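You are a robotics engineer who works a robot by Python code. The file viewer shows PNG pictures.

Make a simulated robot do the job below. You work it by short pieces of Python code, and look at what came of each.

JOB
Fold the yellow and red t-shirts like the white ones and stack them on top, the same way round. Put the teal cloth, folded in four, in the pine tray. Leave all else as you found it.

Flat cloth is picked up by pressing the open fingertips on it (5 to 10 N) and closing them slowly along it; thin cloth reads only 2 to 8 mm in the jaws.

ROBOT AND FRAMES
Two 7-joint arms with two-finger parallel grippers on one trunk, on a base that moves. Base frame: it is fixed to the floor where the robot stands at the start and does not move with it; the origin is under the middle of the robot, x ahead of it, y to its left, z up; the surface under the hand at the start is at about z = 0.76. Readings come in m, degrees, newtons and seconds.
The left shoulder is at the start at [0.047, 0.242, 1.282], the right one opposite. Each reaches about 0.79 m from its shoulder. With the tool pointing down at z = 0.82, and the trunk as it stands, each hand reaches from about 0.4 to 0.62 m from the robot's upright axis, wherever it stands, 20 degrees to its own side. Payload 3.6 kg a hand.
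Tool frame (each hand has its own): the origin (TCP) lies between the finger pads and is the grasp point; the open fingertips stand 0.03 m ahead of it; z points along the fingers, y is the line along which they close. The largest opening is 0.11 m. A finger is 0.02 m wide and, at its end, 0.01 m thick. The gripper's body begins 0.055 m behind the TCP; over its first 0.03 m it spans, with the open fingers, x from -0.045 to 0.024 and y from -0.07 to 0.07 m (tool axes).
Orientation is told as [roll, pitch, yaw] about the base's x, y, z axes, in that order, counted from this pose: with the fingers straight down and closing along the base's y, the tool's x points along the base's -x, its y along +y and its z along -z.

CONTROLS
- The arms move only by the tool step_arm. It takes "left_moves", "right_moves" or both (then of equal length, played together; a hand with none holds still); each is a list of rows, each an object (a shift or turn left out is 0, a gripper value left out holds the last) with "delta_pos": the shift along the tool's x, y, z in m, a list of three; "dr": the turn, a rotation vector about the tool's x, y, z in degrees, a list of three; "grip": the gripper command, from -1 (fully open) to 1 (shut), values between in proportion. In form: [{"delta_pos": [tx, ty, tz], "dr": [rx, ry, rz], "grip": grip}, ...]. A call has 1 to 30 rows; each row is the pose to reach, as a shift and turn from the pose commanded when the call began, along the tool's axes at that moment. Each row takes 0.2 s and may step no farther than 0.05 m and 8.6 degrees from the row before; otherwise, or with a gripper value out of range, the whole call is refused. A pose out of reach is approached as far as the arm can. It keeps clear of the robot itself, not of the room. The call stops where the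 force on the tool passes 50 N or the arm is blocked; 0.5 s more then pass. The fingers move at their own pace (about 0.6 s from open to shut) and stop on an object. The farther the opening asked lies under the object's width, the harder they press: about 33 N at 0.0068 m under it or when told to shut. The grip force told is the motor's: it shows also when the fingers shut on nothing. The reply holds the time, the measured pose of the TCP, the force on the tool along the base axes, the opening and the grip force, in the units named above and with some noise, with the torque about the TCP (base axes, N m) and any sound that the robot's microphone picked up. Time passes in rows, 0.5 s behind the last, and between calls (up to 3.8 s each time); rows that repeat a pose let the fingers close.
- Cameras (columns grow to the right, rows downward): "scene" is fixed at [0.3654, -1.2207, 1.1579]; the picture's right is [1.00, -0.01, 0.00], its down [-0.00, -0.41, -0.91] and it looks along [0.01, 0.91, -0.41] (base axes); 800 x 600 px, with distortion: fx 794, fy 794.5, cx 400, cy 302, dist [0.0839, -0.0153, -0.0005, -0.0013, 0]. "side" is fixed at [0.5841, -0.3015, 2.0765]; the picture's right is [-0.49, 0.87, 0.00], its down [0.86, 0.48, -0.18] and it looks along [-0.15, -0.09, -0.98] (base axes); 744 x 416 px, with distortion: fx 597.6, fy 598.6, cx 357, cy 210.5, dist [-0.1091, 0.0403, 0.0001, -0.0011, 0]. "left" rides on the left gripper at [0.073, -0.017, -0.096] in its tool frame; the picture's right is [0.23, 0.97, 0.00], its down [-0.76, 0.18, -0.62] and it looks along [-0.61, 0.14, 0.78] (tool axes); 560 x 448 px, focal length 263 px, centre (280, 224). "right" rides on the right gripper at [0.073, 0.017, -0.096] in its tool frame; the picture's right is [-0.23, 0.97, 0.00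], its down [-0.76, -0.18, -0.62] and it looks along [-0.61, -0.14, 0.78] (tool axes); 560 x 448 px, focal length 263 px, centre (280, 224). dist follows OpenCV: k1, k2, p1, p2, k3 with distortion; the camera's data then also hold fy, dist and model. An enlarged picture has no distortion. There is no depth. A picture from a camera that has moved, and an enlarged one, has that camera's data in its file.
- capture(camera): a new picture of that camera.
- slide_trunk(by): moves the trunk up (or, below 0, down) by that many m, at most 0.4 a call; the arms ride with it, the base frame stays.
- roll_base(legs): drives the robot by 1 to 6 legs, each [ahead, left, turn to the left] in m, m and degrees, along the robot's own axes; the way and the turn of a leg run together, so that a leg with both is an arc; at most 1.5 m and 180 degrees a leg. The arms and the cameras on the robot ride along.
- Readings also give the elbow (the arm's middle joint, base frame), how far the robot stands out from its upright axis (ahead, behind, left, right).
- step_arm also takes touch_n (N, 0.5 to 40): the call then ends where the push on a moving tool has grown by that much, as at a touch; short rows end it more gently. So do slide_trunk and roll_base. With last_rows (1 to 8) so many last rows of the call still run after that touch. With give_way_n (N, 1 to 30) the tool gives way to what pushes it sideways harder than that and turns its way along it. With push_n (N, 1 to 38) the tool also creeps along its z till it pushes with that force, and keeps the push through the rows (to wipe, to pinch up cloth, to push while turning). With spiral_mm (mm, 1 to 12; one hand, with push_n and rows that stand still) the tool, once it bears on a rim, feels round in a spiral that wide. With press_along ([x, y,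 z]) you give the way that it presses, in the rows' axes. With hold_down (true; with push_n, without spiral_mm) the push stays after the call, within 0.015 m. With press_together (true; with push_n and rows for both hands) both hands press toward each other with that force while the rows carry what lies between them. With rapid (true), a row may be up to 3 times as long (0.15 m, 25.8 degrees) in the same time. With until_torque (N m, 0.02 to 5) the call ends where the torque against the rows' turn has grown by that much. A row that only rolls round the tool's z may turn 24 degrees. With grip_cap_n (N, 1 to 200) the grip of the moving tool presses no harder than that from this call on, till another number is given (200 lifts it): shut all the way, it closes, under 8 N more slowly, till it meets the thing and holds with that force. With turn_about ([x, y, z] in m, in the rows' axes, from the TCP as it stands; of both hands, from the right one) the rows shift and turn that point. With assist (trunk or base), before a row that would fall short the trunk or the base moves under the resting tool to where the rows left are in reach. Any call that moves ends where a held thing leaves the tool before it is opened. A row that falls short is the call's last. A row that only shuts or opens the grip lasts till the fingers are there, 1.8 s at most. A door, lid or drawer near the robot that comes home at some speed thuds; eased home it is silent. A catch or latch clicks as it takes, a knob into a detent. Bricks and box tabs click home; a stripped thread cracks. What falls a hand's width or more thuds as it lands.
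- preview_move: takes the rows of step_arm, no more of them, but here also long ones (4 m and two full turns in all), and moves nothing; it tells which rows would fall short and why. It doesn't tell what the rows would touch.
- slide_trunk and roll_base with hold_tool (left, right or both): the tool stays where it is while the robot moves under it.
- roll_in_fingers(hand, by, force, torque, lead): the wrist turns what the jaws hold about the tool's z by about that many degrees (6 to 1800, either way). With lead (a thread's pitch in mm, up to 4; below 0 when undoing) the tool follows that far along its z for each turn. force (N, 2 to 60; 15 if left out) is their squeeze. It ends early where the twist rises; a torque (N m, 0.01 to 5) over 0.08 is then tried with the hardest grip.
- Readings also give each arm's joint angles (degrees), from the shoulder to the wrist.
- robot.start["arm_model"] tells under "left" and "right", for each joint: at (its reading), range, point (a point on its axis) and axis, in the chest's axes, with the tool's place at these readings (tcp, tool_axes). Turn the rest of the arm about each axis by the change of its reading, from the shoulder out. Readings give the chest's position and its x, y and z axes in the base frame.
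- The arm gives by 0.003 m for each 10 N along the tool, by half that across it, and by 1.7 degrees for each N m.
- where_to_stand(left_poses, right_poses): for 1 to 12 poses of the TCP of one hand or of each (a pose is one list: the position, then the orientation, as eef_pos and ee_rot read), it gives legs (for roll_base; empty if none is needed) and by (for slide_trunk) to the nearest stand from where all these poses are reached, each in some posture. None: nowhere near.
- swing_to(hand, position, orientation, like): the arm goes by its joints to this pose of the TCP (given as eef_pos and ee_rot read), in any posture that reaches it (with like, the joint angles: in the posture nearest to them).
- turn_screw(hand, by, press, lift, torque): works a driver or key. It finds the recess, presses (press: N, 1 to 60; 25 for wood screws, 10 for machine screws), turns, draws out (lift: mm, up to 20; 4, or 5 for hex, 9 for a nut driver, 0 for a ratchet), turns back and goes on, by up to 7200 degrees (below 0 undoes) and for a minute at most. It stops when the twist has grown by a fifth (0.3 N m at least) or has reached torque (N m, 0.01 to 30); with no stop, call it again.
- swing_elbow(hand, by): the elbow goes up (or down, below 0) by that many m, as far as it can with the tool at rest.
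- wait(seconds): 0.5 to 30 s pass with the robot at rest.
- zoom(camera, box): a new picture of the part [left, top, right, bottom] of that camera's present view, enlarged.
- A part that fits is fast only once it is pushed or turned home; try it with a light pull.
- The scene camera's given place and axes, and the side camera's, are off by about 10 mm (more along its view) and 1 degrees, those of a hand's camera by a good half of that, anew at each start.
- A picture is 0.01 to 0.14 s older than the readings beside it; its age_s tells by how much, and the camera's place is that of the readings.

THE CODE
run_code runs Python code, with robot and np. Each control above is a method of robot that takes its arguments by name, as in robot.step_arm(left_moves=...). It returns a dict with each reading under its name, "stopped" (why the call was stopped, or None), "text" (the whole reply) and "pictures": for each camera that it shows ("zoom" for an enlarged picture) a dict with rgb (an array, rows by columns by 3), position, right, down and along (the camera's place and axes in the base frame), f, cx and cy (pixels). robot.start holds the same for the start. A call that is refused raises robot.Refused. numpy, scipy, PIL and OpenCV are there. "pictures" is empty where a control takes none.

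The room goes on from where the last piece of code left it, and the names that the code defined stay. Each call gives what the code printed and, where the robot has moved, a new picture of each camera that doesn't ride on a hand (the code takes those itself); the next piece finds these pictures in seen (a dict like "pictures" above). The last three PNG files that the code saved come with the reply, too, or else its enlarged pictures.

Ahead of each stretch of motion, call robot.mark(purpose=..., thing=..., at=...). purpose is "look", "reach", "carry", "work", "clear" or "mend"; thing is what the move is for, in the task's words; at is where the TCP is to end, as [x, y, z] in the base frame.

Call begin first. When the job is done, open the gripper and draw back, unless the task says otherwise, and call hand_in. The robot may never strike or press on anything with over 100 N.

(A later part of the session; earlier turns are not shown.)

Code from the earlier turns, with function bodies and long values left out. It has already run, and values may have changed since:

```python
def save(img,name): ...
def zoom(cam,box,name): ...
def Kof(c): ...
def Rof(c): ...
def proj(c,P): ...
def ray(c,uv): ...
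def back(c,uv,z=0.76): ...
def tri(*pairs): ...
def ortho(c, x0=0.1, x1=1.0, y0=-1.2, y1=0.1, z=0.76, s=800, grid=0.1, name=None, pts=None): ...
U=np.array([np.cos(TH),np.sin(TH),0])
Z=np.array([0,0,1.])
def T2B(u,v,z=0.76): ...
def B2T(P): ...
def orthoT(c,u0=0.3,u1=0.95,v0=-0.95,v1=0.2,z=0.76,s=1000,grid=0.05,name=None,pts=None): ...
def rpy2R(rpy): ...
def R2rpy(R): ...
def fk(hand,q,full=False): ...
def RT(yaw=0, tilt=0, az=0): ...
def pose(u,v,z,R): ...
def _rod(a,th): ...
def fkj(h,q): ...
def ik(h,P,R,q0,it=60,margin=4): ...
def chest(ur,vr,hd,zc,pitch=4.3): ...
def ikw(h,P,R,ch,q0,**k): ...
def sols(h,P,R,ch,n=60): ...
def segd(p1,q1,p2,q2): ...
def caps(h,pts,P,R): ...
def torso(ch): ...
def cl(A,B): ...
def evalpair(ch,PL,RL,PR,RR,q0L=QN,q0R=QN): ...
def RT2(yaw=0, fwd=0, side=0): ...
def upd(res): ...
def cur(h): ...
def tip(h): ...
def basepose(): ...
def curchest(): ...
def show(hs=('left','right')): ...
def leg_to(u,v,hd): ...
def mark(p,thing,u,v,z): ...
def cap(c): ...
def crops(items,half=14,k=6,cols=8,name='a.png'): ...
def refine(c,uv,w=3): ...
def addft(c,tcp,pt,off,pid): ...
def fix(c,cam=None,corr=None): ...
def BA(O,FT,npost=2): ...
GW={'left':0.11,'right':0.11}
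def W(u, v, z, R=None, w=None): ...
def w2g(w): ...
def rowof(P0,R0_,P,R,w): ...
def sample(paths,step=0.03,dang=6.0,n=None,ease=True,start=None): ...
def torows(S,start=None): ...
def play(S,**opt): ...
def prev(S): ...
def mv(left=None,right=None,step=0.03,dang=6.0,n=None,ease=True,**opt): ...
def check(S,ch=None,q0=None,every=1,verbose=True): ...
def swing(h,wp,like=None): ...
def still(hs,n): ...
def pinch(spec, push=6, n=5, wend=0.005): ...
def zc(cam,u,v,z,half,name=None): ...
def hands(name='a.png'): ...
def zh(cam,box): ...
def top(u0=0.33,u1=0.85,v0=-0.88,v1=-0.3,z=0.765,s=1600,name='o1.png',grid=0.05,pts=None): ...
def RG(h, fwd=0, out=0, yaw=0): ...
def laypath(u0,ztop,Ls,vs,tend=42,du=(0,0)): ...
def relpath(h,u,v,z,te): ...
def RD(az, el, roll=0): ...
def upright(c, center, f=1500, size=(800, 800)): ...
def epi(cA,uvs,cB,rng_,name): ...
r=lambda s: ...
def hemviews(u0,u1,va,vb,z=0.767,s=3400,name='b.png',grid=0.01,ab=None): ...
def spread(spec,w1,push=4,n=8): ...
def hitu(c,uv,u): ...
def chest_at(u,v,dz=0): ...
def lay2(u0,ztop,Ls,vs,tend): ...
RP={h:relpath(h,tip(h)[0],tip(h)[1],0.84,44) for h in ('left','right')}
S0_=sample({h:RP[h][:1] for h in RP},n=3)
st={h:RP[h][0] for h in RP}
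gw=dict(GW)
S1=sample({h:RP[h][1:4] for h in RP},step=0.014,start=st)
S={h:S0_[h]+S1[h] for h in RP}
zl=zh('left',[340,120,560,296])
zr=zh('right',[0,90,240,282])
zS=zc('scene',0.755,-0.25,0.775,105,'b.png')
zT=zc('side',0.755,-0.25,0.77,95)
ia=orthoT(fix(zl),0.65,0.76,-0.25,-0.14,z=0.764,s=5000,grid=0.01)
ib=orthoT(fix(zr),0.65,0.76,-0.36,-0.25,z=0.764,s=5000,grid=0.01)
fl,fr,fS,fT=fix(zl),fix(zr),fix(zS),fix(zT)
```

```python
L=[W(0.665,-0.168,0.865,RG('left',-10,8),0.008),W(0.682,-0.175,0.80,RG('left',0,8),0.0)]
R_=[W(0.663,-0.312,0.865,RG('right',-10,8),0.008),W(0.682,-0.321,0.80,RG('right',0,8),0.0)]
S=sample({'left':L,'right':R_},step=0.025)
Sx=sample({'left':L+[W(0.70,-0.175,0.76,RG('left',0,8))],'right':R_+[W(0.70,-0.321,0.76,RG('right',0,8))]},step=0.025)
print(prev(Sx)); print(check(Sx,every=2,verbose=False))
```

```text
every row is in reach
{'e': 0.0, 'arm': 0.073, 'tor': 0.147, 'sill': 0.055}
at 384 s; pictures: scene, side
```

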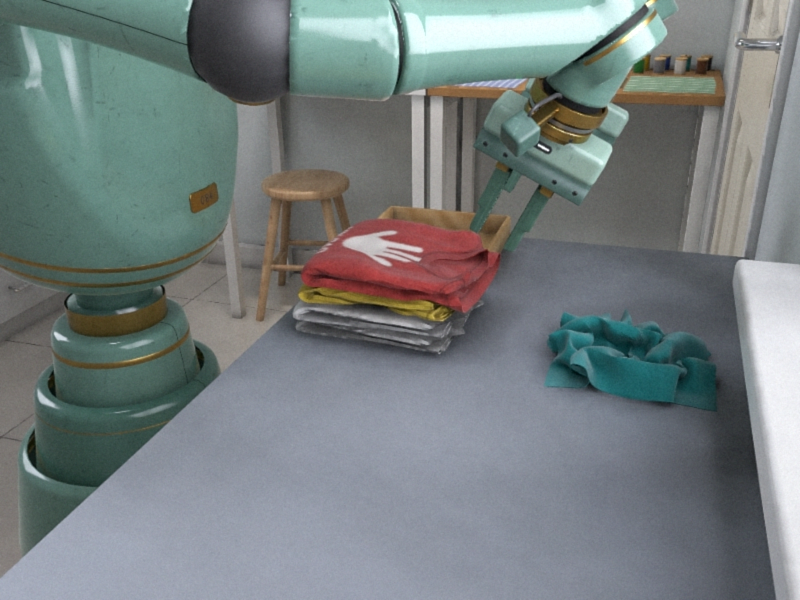

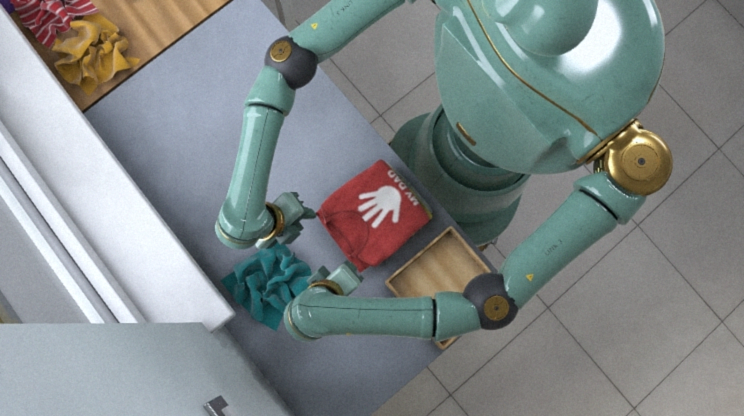

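```python
mark('reach','teal cloth',0.695,-0.325,0.794)
play(S); show(['left','right'])
a,b=hands('a.png')
hemviews(0.65,0.76,(-0.24,-0.13),(-0.37,-0.26),z=0.764,s=5000,ab=(a,b),name='b.png')
```

```text
t 386.7 stopped None base [ 0.078 -0.228 -0.2  ] chest z 1.1738
  left tip [ 0.682 -0.176  0.8  ] rot [-0.1, -7.7, -110.6] F [0.0, 0.0, -0.3] w 0.0026 gf 0.0 q [ 78.   7. -77.  50. 101. -94. -21.]
  right tip [ 0.682 -0.321  0.8  ] rot [0.1, -8.3, 69.3] F [0.1, -0.1, 0.0] w 0.0032 gf 0.1 q [ 75.  13. -72.  56. 100. -97. -22.]
at 387 s; pictures: scene, side, a.png, b.png
```

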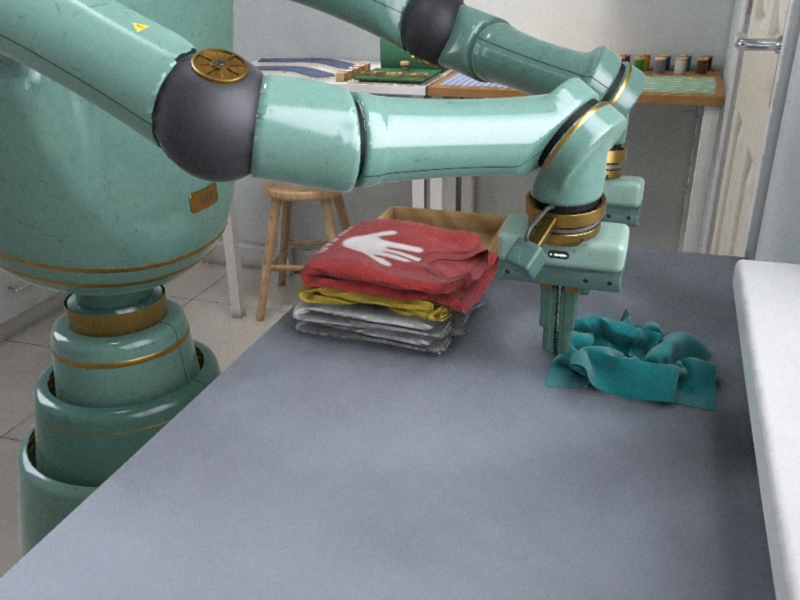

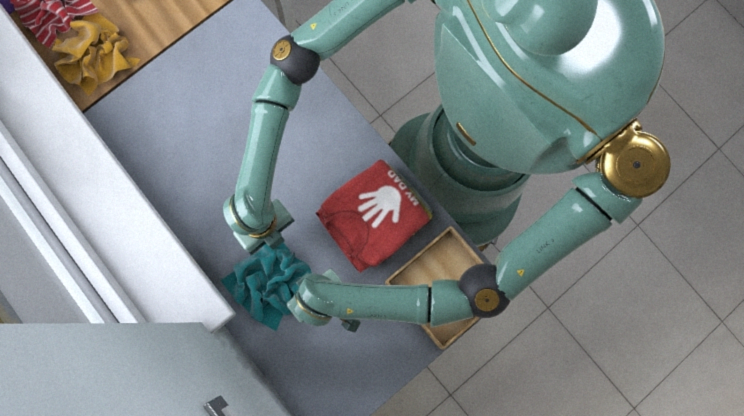

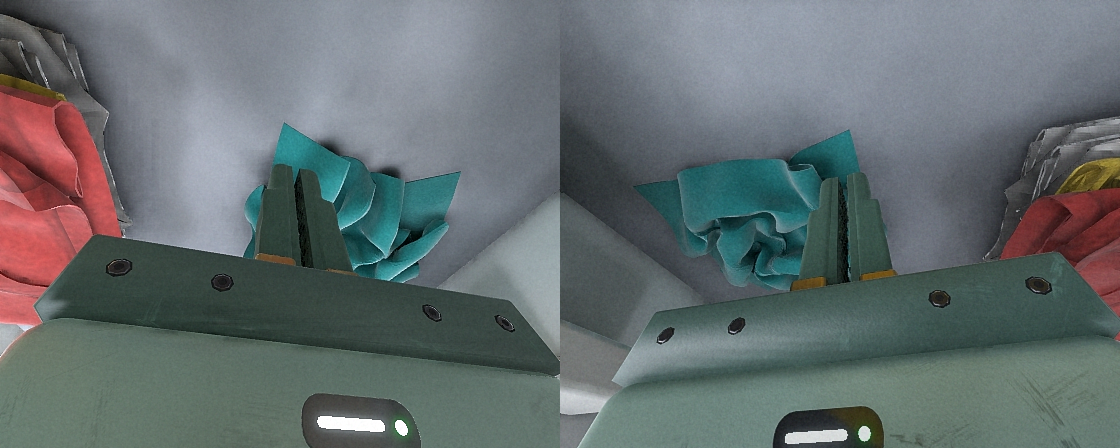

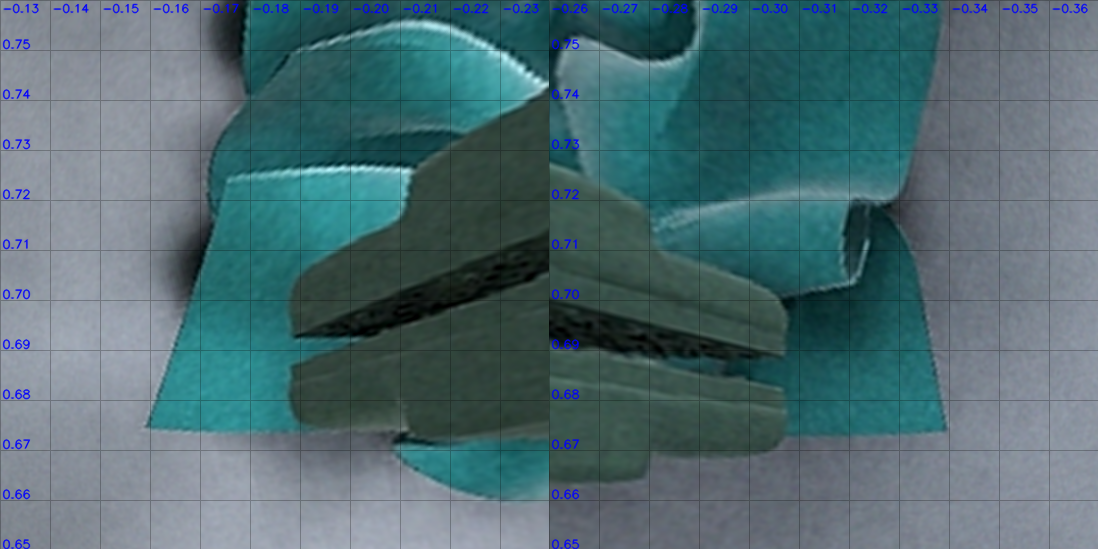

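```python
mv(left=[W(0.6845,-0.177,0.768,RG('left',0,2))],right=[W(0.6835,-0.322,0.768,RG('right',0,2))],step=0.014)
upd(robot.step_arm(**still(['left','right'],4),push_n=4)); show(['left','right'])
spread({'left':U,'right':U},0.031,push=5,n=4); show(['left','right'])
zl=zh('left',[200,100,420,276]); zr=zh('right',[170,100,390,276])
save(np.hstack([zl['rgb'],zr['rgb']]),'a.png')
zS=zc('scene',0.72,-0.3,0.775,90,'b.png')
```

```text
t 389.1 stopped None base [ 0.078 -0.228 -0.2  ] chest z 1.1739
  left tip [ 0.685 -0.177  0.763] rot [0.1, -2.0, -110.2] F [-0.6, -0.6, 3.2] w 0.0026 gf 0.1 q [ 76.  -1. -79.  37.  96. -92. -25.]
  right tip [ 0.684 -0.322  0.764] rot [-0.3, -2.0, 69.9] F [-0.5, -0.3, 3.5] w 0.0032 gf 0.0 q [ 74.   7. -75.  46.  94. -95. -24.]
t 390.4 stopped None base [ 0.078 -0.228 -0.2  ] chest z 1.1737
  left tip [ 0.699 -0.177  0.763] rot [0.0, -1.9, -110.2] F [-0.6, 0.5, 3.6] w 0.0308 gf 0.1 q [ 78.  -8. -77.  20.  96. -89. -35.]
  right tip [ 0.698 -0.322  0.764] rot [-0.4, -1.9, 69.9] F [-0.8, -0.1, 3.3] w 0.0306 gf 0.2 q [ 75.   3. -74.  37.  93. -93. -30.]
at 390 s; pictures: scene, side, a.png, b.png
```

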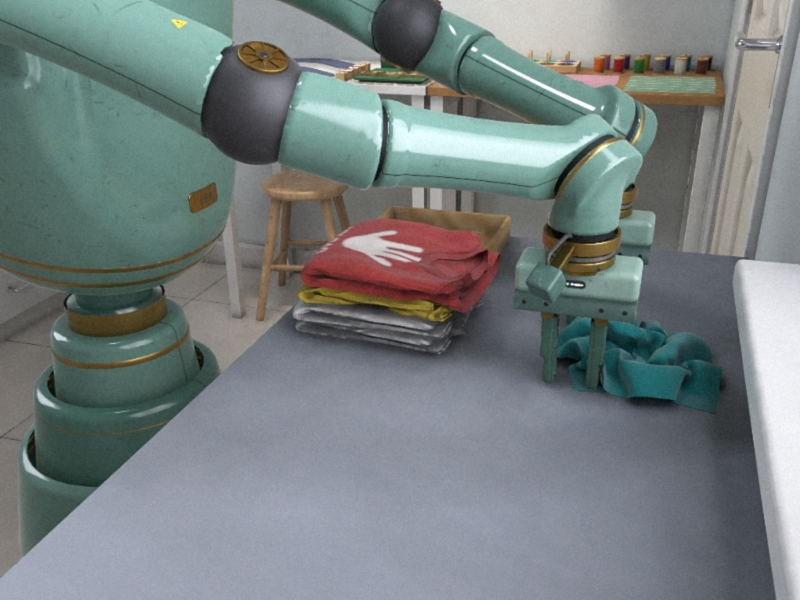

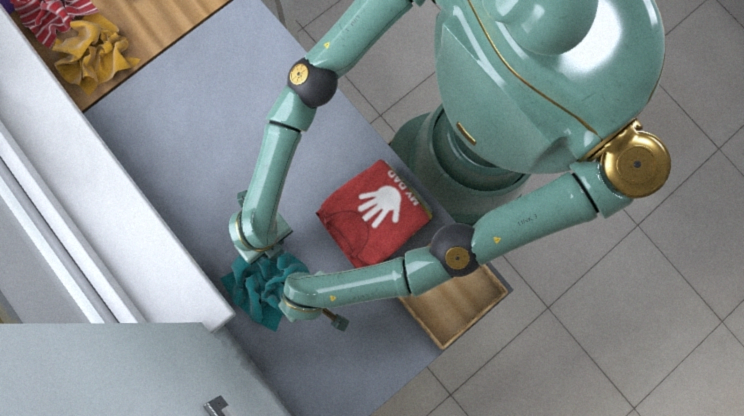

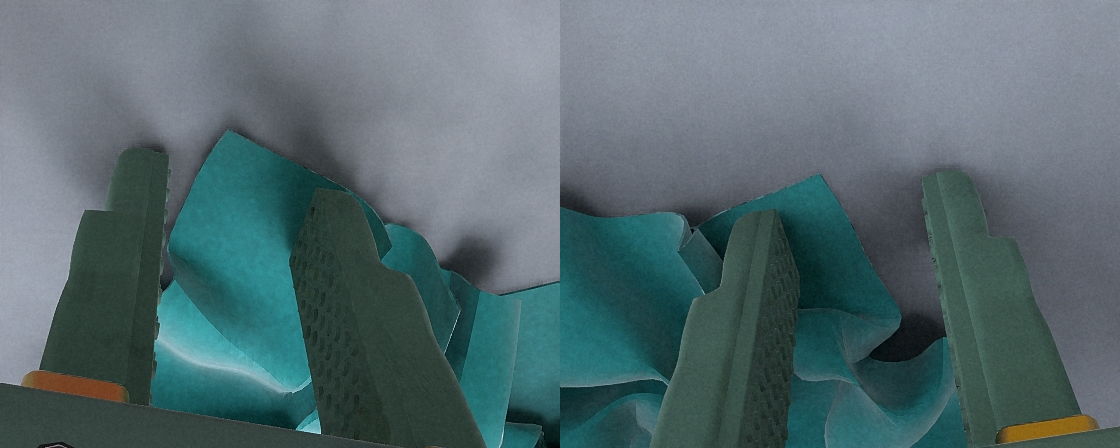

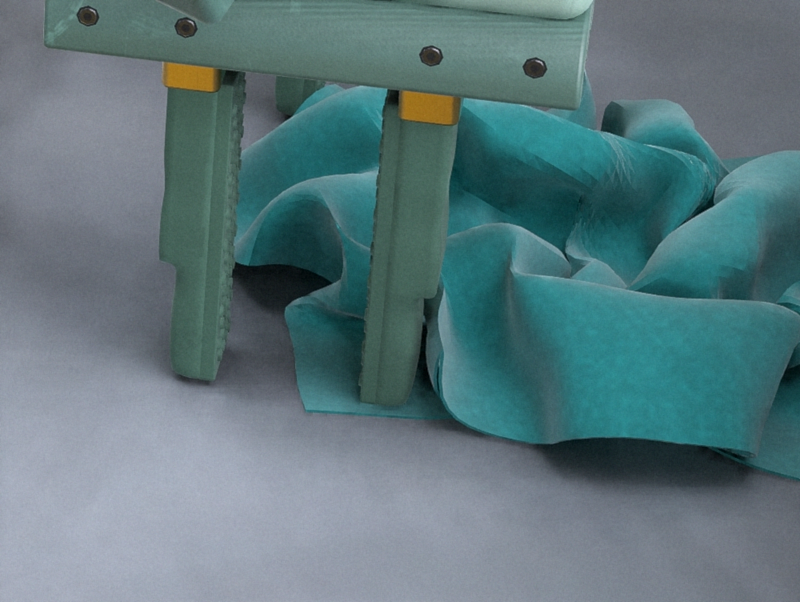

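```python
mark('mend','teal cloth',0.685,-0.323,0.794)
pinch({'left':-U,'right':-U},push=6,n=6,wend=0.003); show(['left','right'])
zl=zh('left',[200,100,420,276]); zr=zh('right',[170,100,390,276])
save(np.hstack([zl['rgb'],zr['rgb']]),'a.png')
zS=zc('scene',0.70,-0.32,0.775,70,'b.png')
```

```text
t 392.2 stopped None base [ 0.078 -0.228 -0.2  ] chest z 1.1737
  left tip [ 0.686 -0.177  0.764] rot [0.4, -2.2, -110.3] F [1.8, -0.3, 7.3] w 0.0042 gf 10.1 q [ 76.  -1. -78.  37.  96. -92. -26.]
  right tip [ 0.684 -0.322  0.764] rot [-0.3, -1.8, 70.1] F [1.3, 0.2, 5.2] w 0.0 gf 25.9 q [ 74.   7. -74.  46.  94. -95. -24.]
at 392 s; pictures: scene, side, a.png, b.png
```

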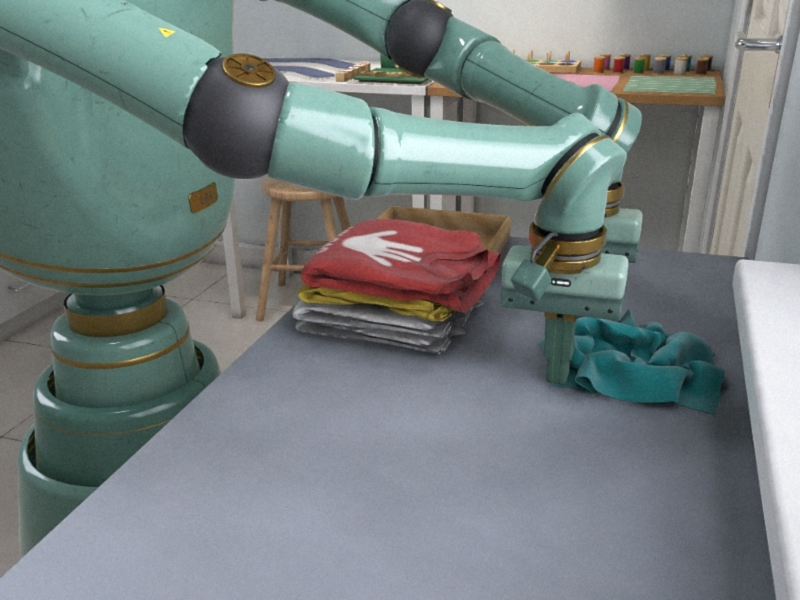

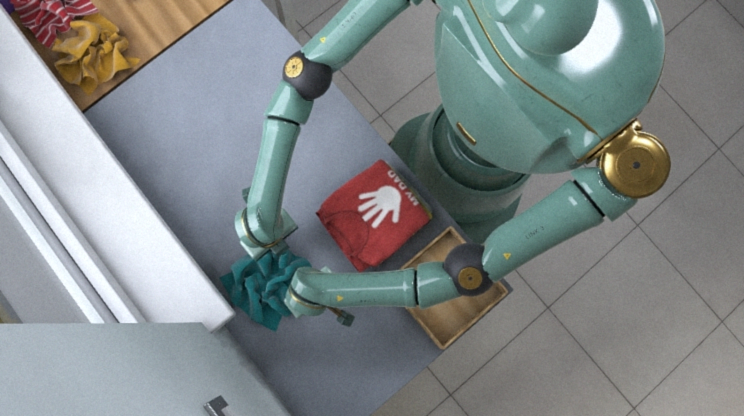

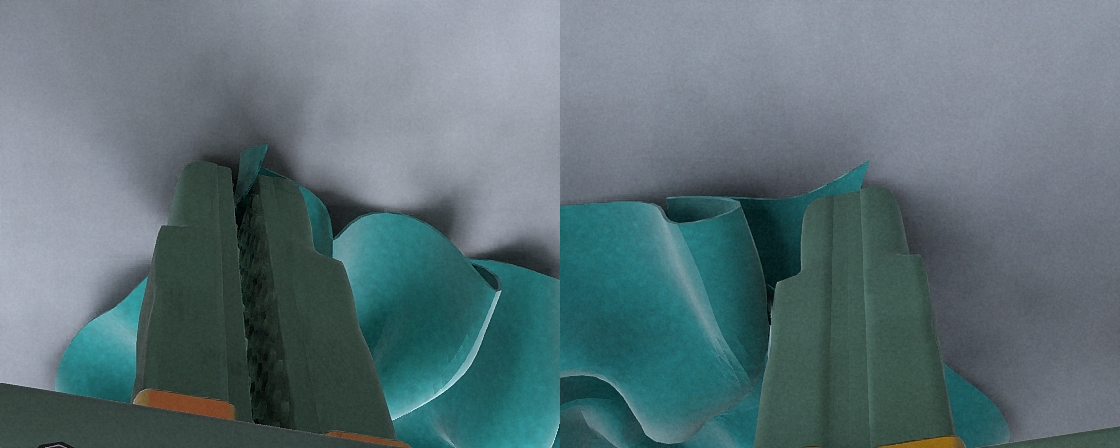

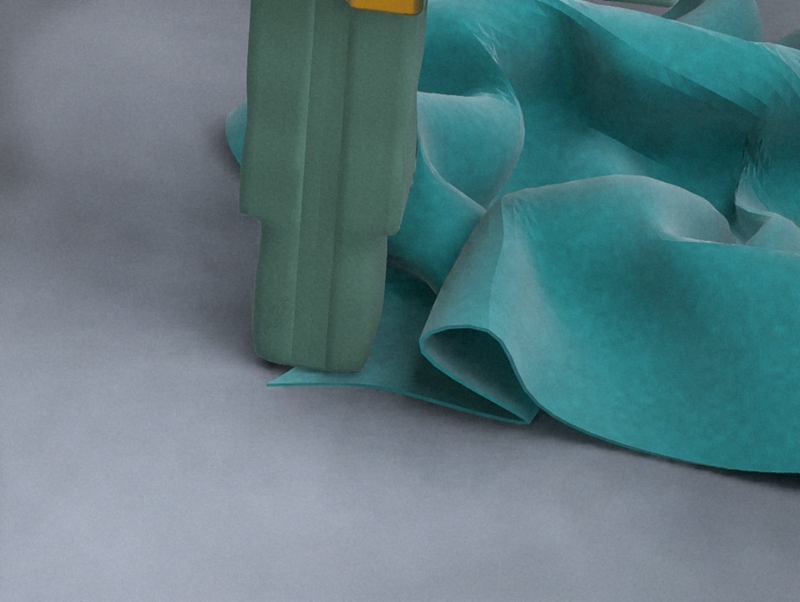

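```python
mark('mend','teal cloth',0.70,-0.323,0.798)
mv(right=[W(0.685,-0.322,0.771,RG('right',3,2)),W(0.698,-0.321,0.772,RG('right',10,2)),W(0.699,-0.321,0.767,RG('right',10,2))],step=0.008)
upd(robot.step_arm(**still(['right'],5),push_n=6)); show(['right'])
zS=zc('scene',0.70,-0.32,0.775,70,'o1.png')
P,R=cur('right'); w1=0.042; rows=[]
for t in list(np.linspace(0,1,7)[1:])+[1]:
    w=w1*t; rows.append({'delta_pos':[float(x) for x in R.T@(U*0.005*t+Z*(w/2*np.sin(np.radians(10))))],'grip':w2g(max(w,0.008))})
upd(robot.step_arm(right_moves=rows,push_n=6)); GW['right']=w1; show(['left','right'])
zl=zh('left',[200,100,420,276]); zr=zh('right',[170,100,390,276])
save(np.hstack([zl['rgb'],zr['rgb']]),'a.png')
zS=zc('scene',0.70,-0.32,0.775,70,'b.png')
```

```text
t 394.8 stopped None base [ 0.078 -0.228 -0.2  ] chest z 1.1738
  right tip [ 0.698 -0.321  0.765] rot [-9.9, -2.0, 69.8] F [-0.8, -0.3, 5.5] w 0.0 gf 25.6 q [ 72.  12. -76.  57.  84. -88. -19.]
t 396.6 stopped None base [ 0.078 -0.228 -0.2  ] chest z 1.1738
  left tip [ 0.685 -0.177  0.764] rot [0.3, -2.2, -110.3] F [1.6, -0.6, 6.0] w 0.004 gf 9.8 q [ 76.  -1. -78.  37.  96. -92. -25.]
  right tip [ 0.703 -0.321  0.769] rot [-9.9, -2.1, 69.8] F [-0.2, 0.4, 7.0] w 0.0416 gf 0.1 q [ 73.  11. -76.  55.  84. -87. -21.]
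at 397 s; pictures: scene, side, o1.png, a.png, b.png
```

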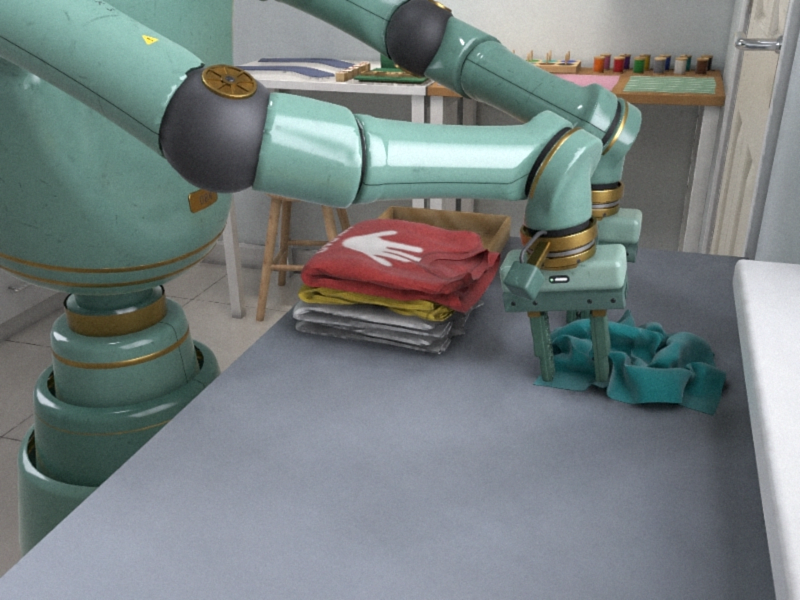

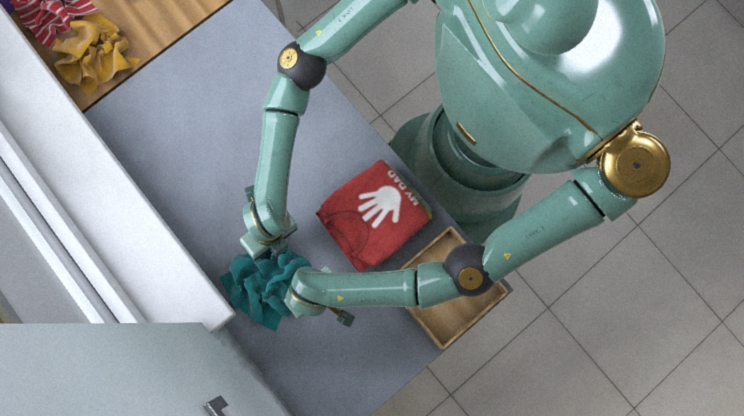

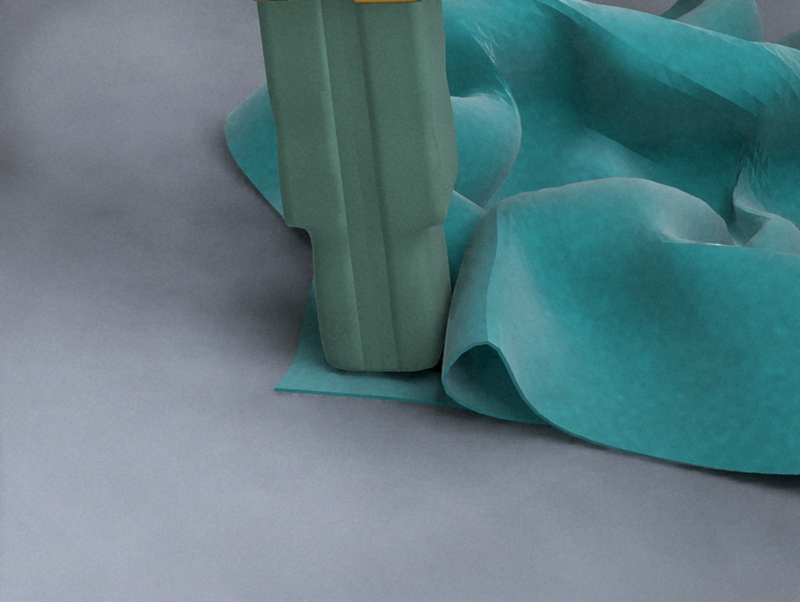

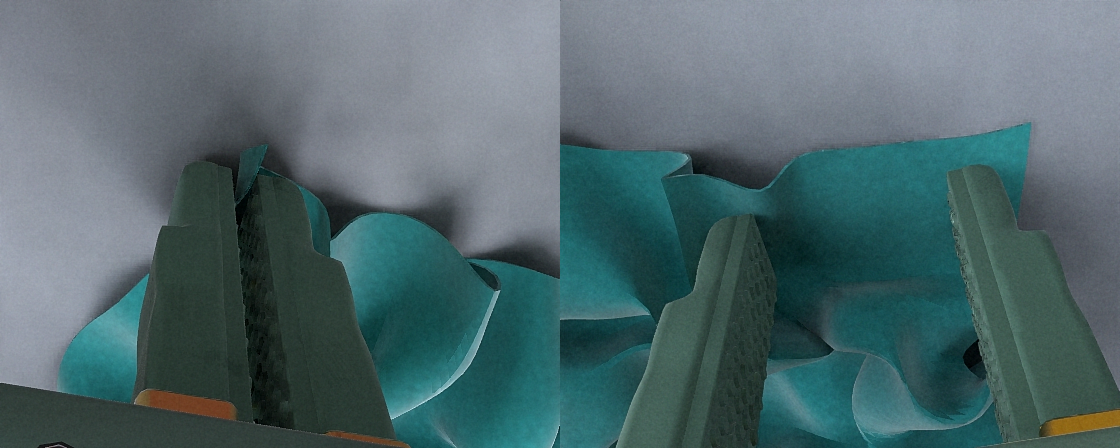

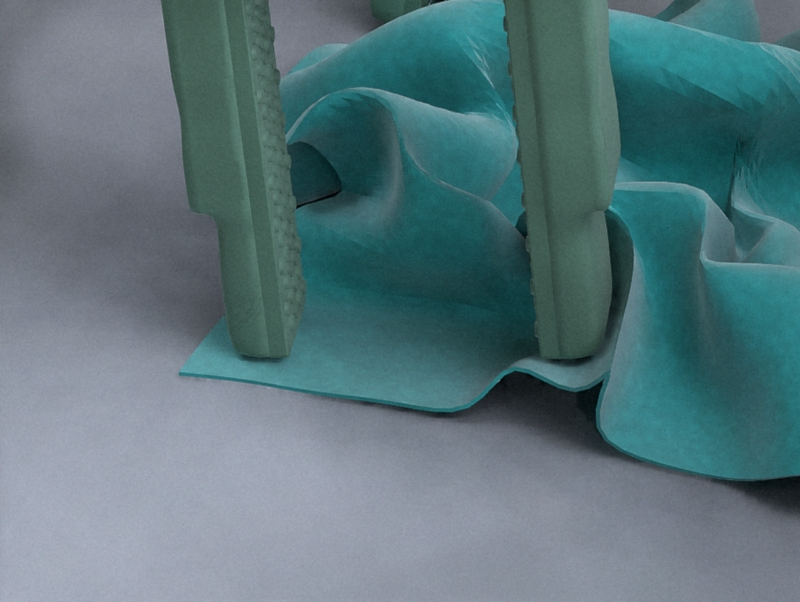

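```python
mv(right=[W(0.700,-0.321,0.7635,RG('right',0,2),0.036)],n=4,push_n=6)
show(['right'])
pinch({'right':None},push=7,n=6,wend=0.003); show(['left','right'])
zl=zh('left',[200,100,420,276]); zr=zh('right',[170,100,390,276])
save(np.hstack([zl['rgb'],zr['rgb']]),'a.png')
zS=zc('scene',0.70,-0.32,0.775,70,'b.png')
```

```text
t 397.8 stopped None base [ 0.078 -0.228 -0.2  ] chest z 1.1738
  right tip [ 0.701 -0.321  0.764] rot [0.1, -2.0, 69.5] F [-0.6, -0.8, 4.9] w 0.0354 gf 0.1 q [ 75.   1. -72.  33.  93. -93. -32.]
t 401.1 stopped None base [ 0.078 -0.228 -0.2  ] chest z 1.1738
  left tip [ 0.685 -0.177  0.764] rot [0.3, -2.2, -110.3] F [1.4, -0.5, 5.7] w 0.0039 gf 9.9 q [ 76.  -1. -78.  37.  96. -92. -25.]
  right tip [ 0.701 -0.321  0.764] rot [-0.2, -2.0, 69.6] F [-0.6, 0.0, 7.5] w 0.002 gf 33.7 q [ 75.   2. -72.  34.  92. -93. -31.]
at 401 s; pictures: scene, side, a.png, b.png
```

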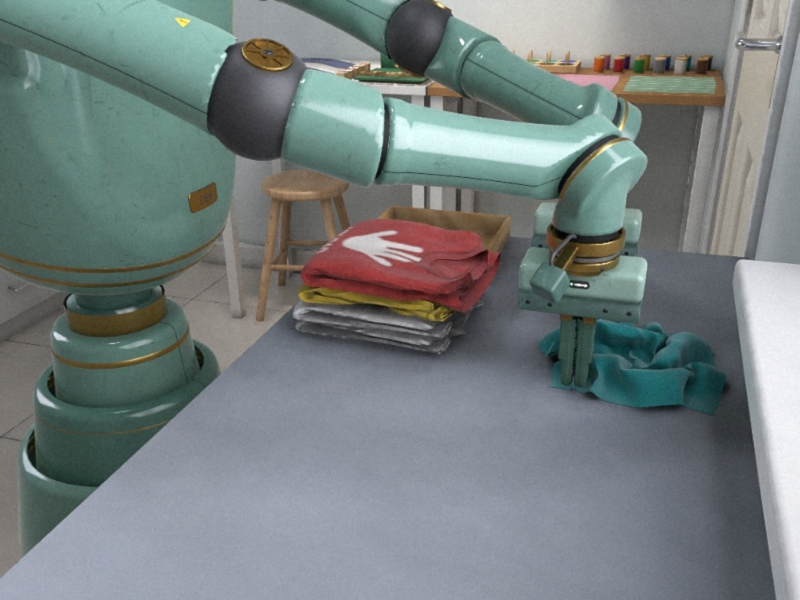

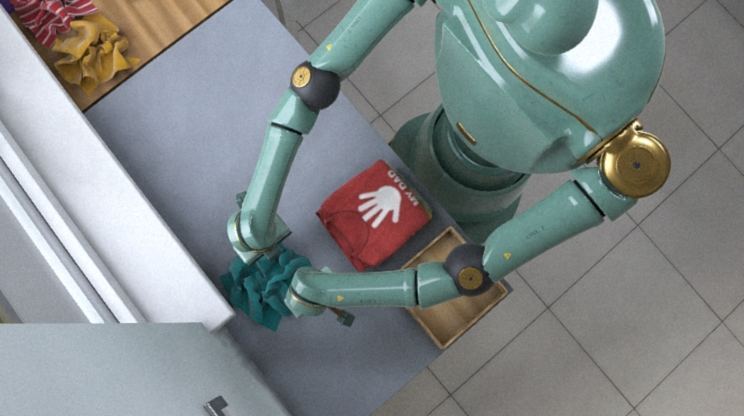

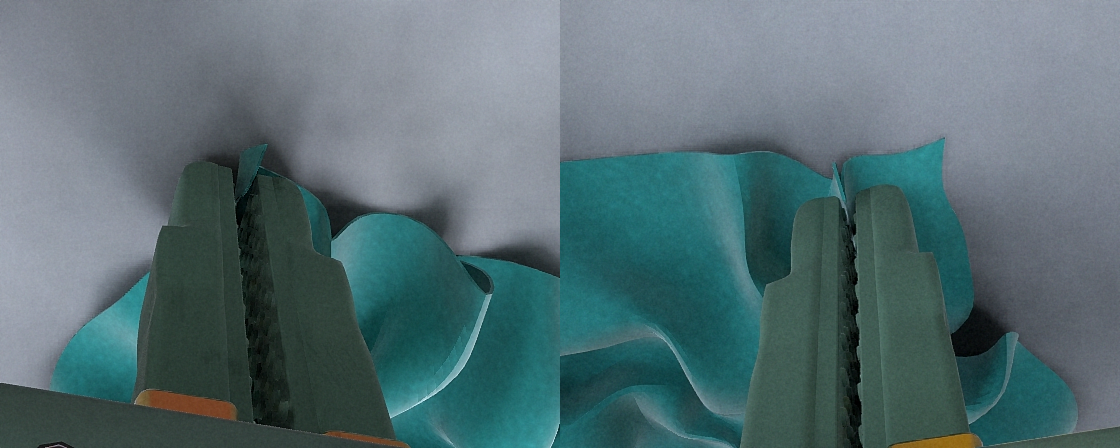

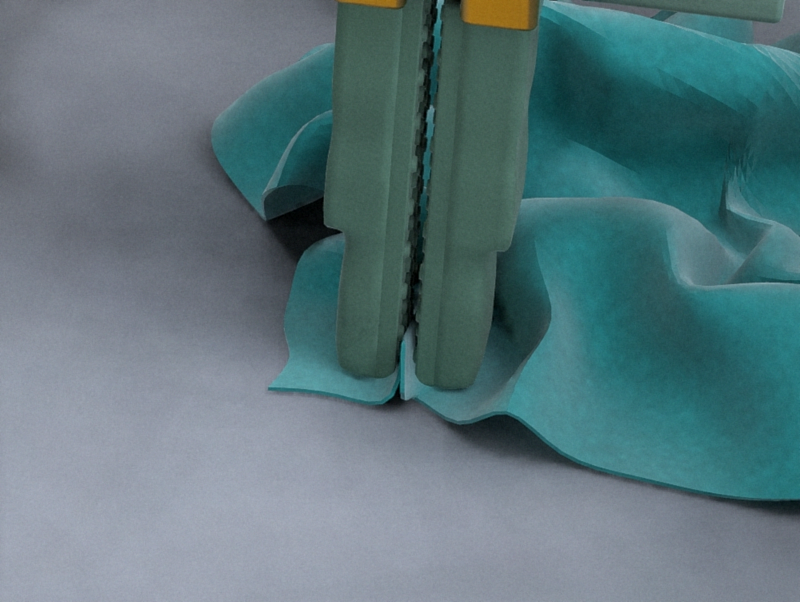

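```python
L=[W(0.686,-0.174,0.81,RG('left',0,2)),W(0.687,-0.155,0.90,RG('left',0,3)),W(0.688,-0.135,0.99,RG('left',0,3))]
R_=[W(0.699,-0.324,0.80,RG('right',0,2)),W(0.692,-0.343,0.878,RG('right',0,3)),W(0.688,-0.365,0.963,RG('right',0,3))]
S=sample({'left':L,'right':R_},step=0.02)
print(len(S['left']),prev(S)); print(check(S,every=2,verbose=False))
mark('work','teal cloth',0.688,-0.366,0.993)
play(S); show(['left','right'])
a,b=hands('a.png')
zS=zc('scene',0.70,-0.25,0.88,170,'b.png')
```

```text
15 every row is in reach
{'e': 0.0, 'arm': 0.055, 'tor': 0.152, 'sill': 0.055}
t 404.4 stopped None base [ 0.078 -0.228 -0.2  ] chest z 1.1735
  left tip [ 0.688 -0.137  0.987] rot [-0.2, -3.1, -110.2] F [-0.6, -2.0, -0.7] w 0.002 gf 3.2 q [  95.   13.  -73.   60.  123. -123.   -1.]
  right tip [ 0.688 -0.364  0.96 ] rot [0.2, -3.1, 69.6] F [0.9, 2.4, 0.1] w 0.002 gf 33.3 q [  89.   19.  -69.   64.  119. -124.   -4.]
at 405 s; pictures: scene, side, a.png, b.png
```

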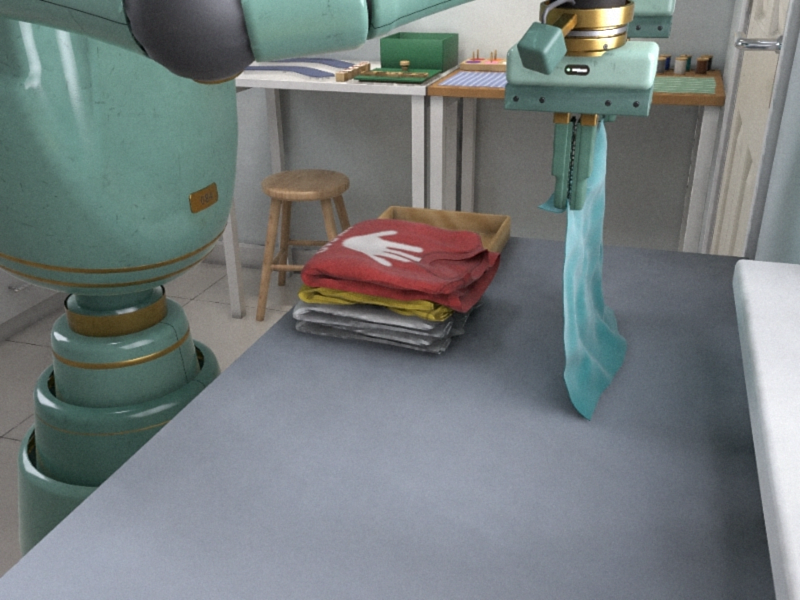

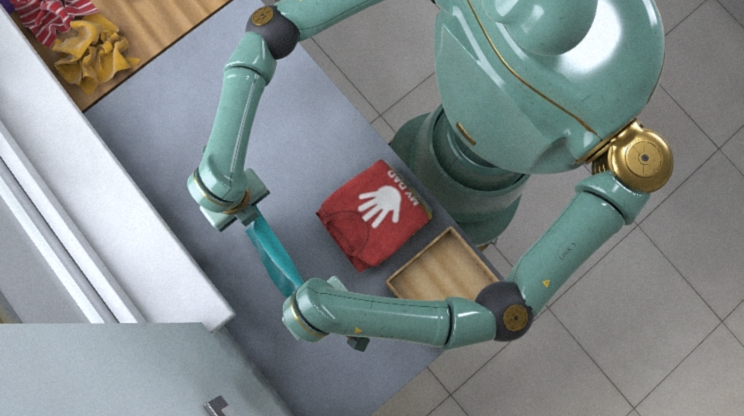

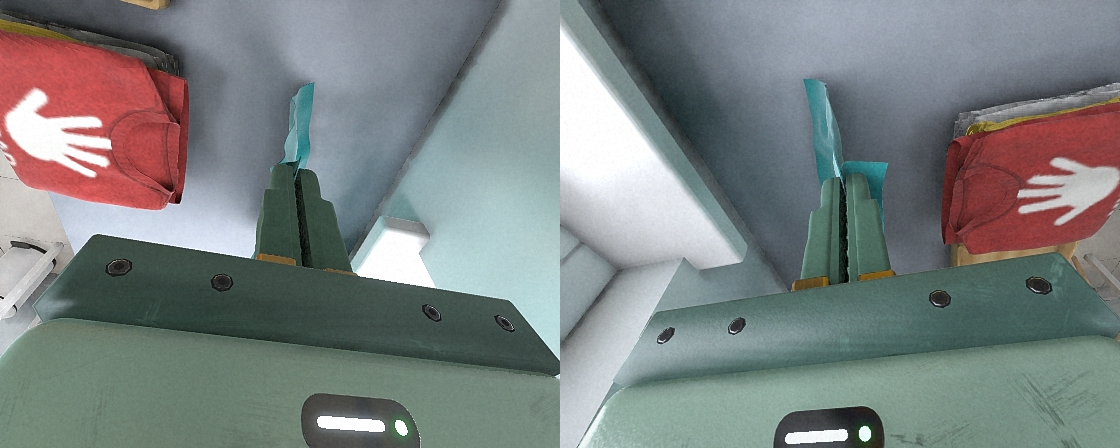

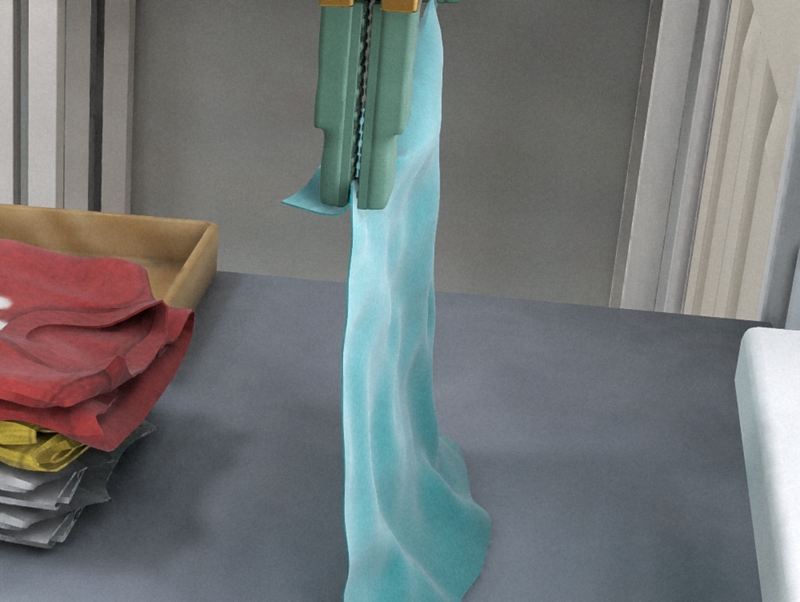

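```python
print(GW)
zl=zh('left',[230,70,380,190]); zr=zh('right',[220,70,370,190])
save(np.hstack([zl['rgb'],zr['rgb']]),'a.png')
zS=zc('scene',0.70,-0.25,0.87,260,'b.png')
```

```text
{'left': 0.0, 'right': 0.0}
at 405 s; pictures: a.png, b.png
```

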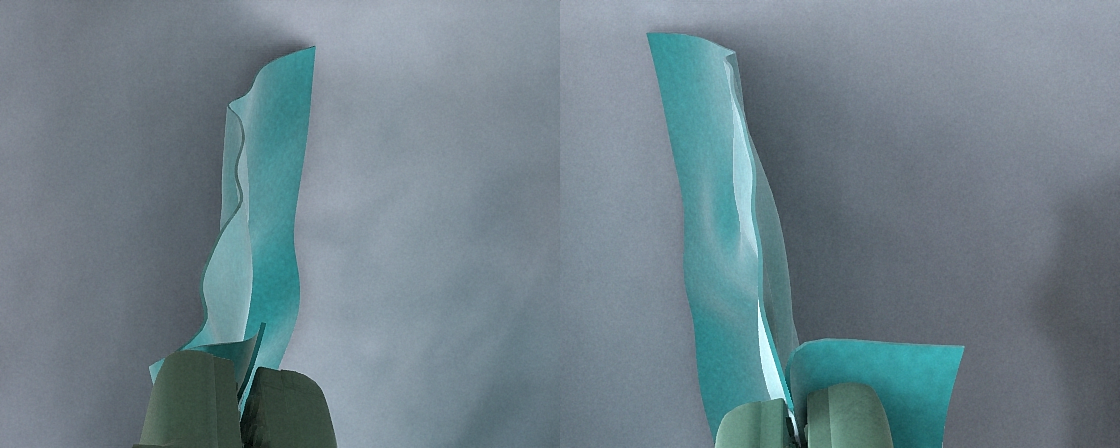

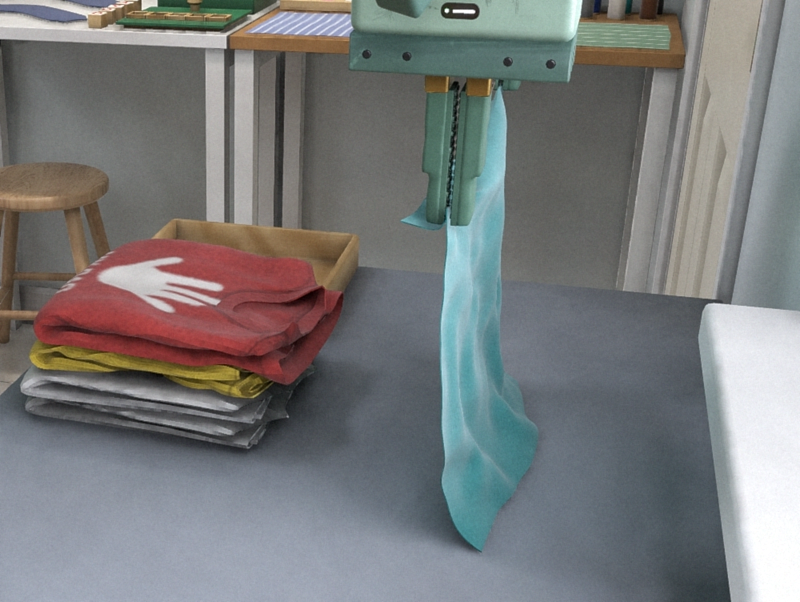

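```python
mark('carry','teal cloth',0.49,-0.62,1.01)
mv(left=[W(0.683,-0.140,1.018,RG('left',0,3))],right=[W(0.683,-0.361,0.988,RG('right',0,3))],step=0.015)
show(['left','right'])
upd(robot.roll_base(legs=[leg_to(0.078,-0.53,0)])); show(['left','right'])
a,b=hands('a.png')
zS=zc('scene',0.68,-0.55,0.89,400,'b.png')
```

```text
t 405.7 stopped None base [ 0.078 -0.228 -0.2  ] chest z 1.1735
  left tip [ 0.682 -0.139  1.018] rot [-0.1, -3.0, -110.2] F [-0.2, 0.1, 0.3] w 0.002 gf 3.5 q [  98.   13.  -74.   61.  128. -127.    2.]
  right tip [ 0.683 -0.362  0.987] rot [0.1, -2.9, 69.6] F [0.2, 0.4, -0.1] w 0.002 gf 33.1 q [  93.   19.  -70.   66.  124. -127.   -0.]
t 408.1 stopped None base [ 0.081 -0.53   0.   ] chest z 1.1737
  left tip [ 0.683 -0.441  1.018] rot [-0.1, -3.0, -110.1] F [-0.2, 0.1, -0.2] w 0.002 gf 3.3 q [  98.   13.  -74.   61.  128. -127.    2.]
  right tip [ 0.684 -0.664  0.987] rot [0.1, -2.9, 69.7] F [0.0, 0.4, 0.1] w 0.002 gf 33.1 q [  93.   19.  -70.   66.  124. -127.   -0.]
at 409 s; pictures: scene, side, a.png, b.png
```

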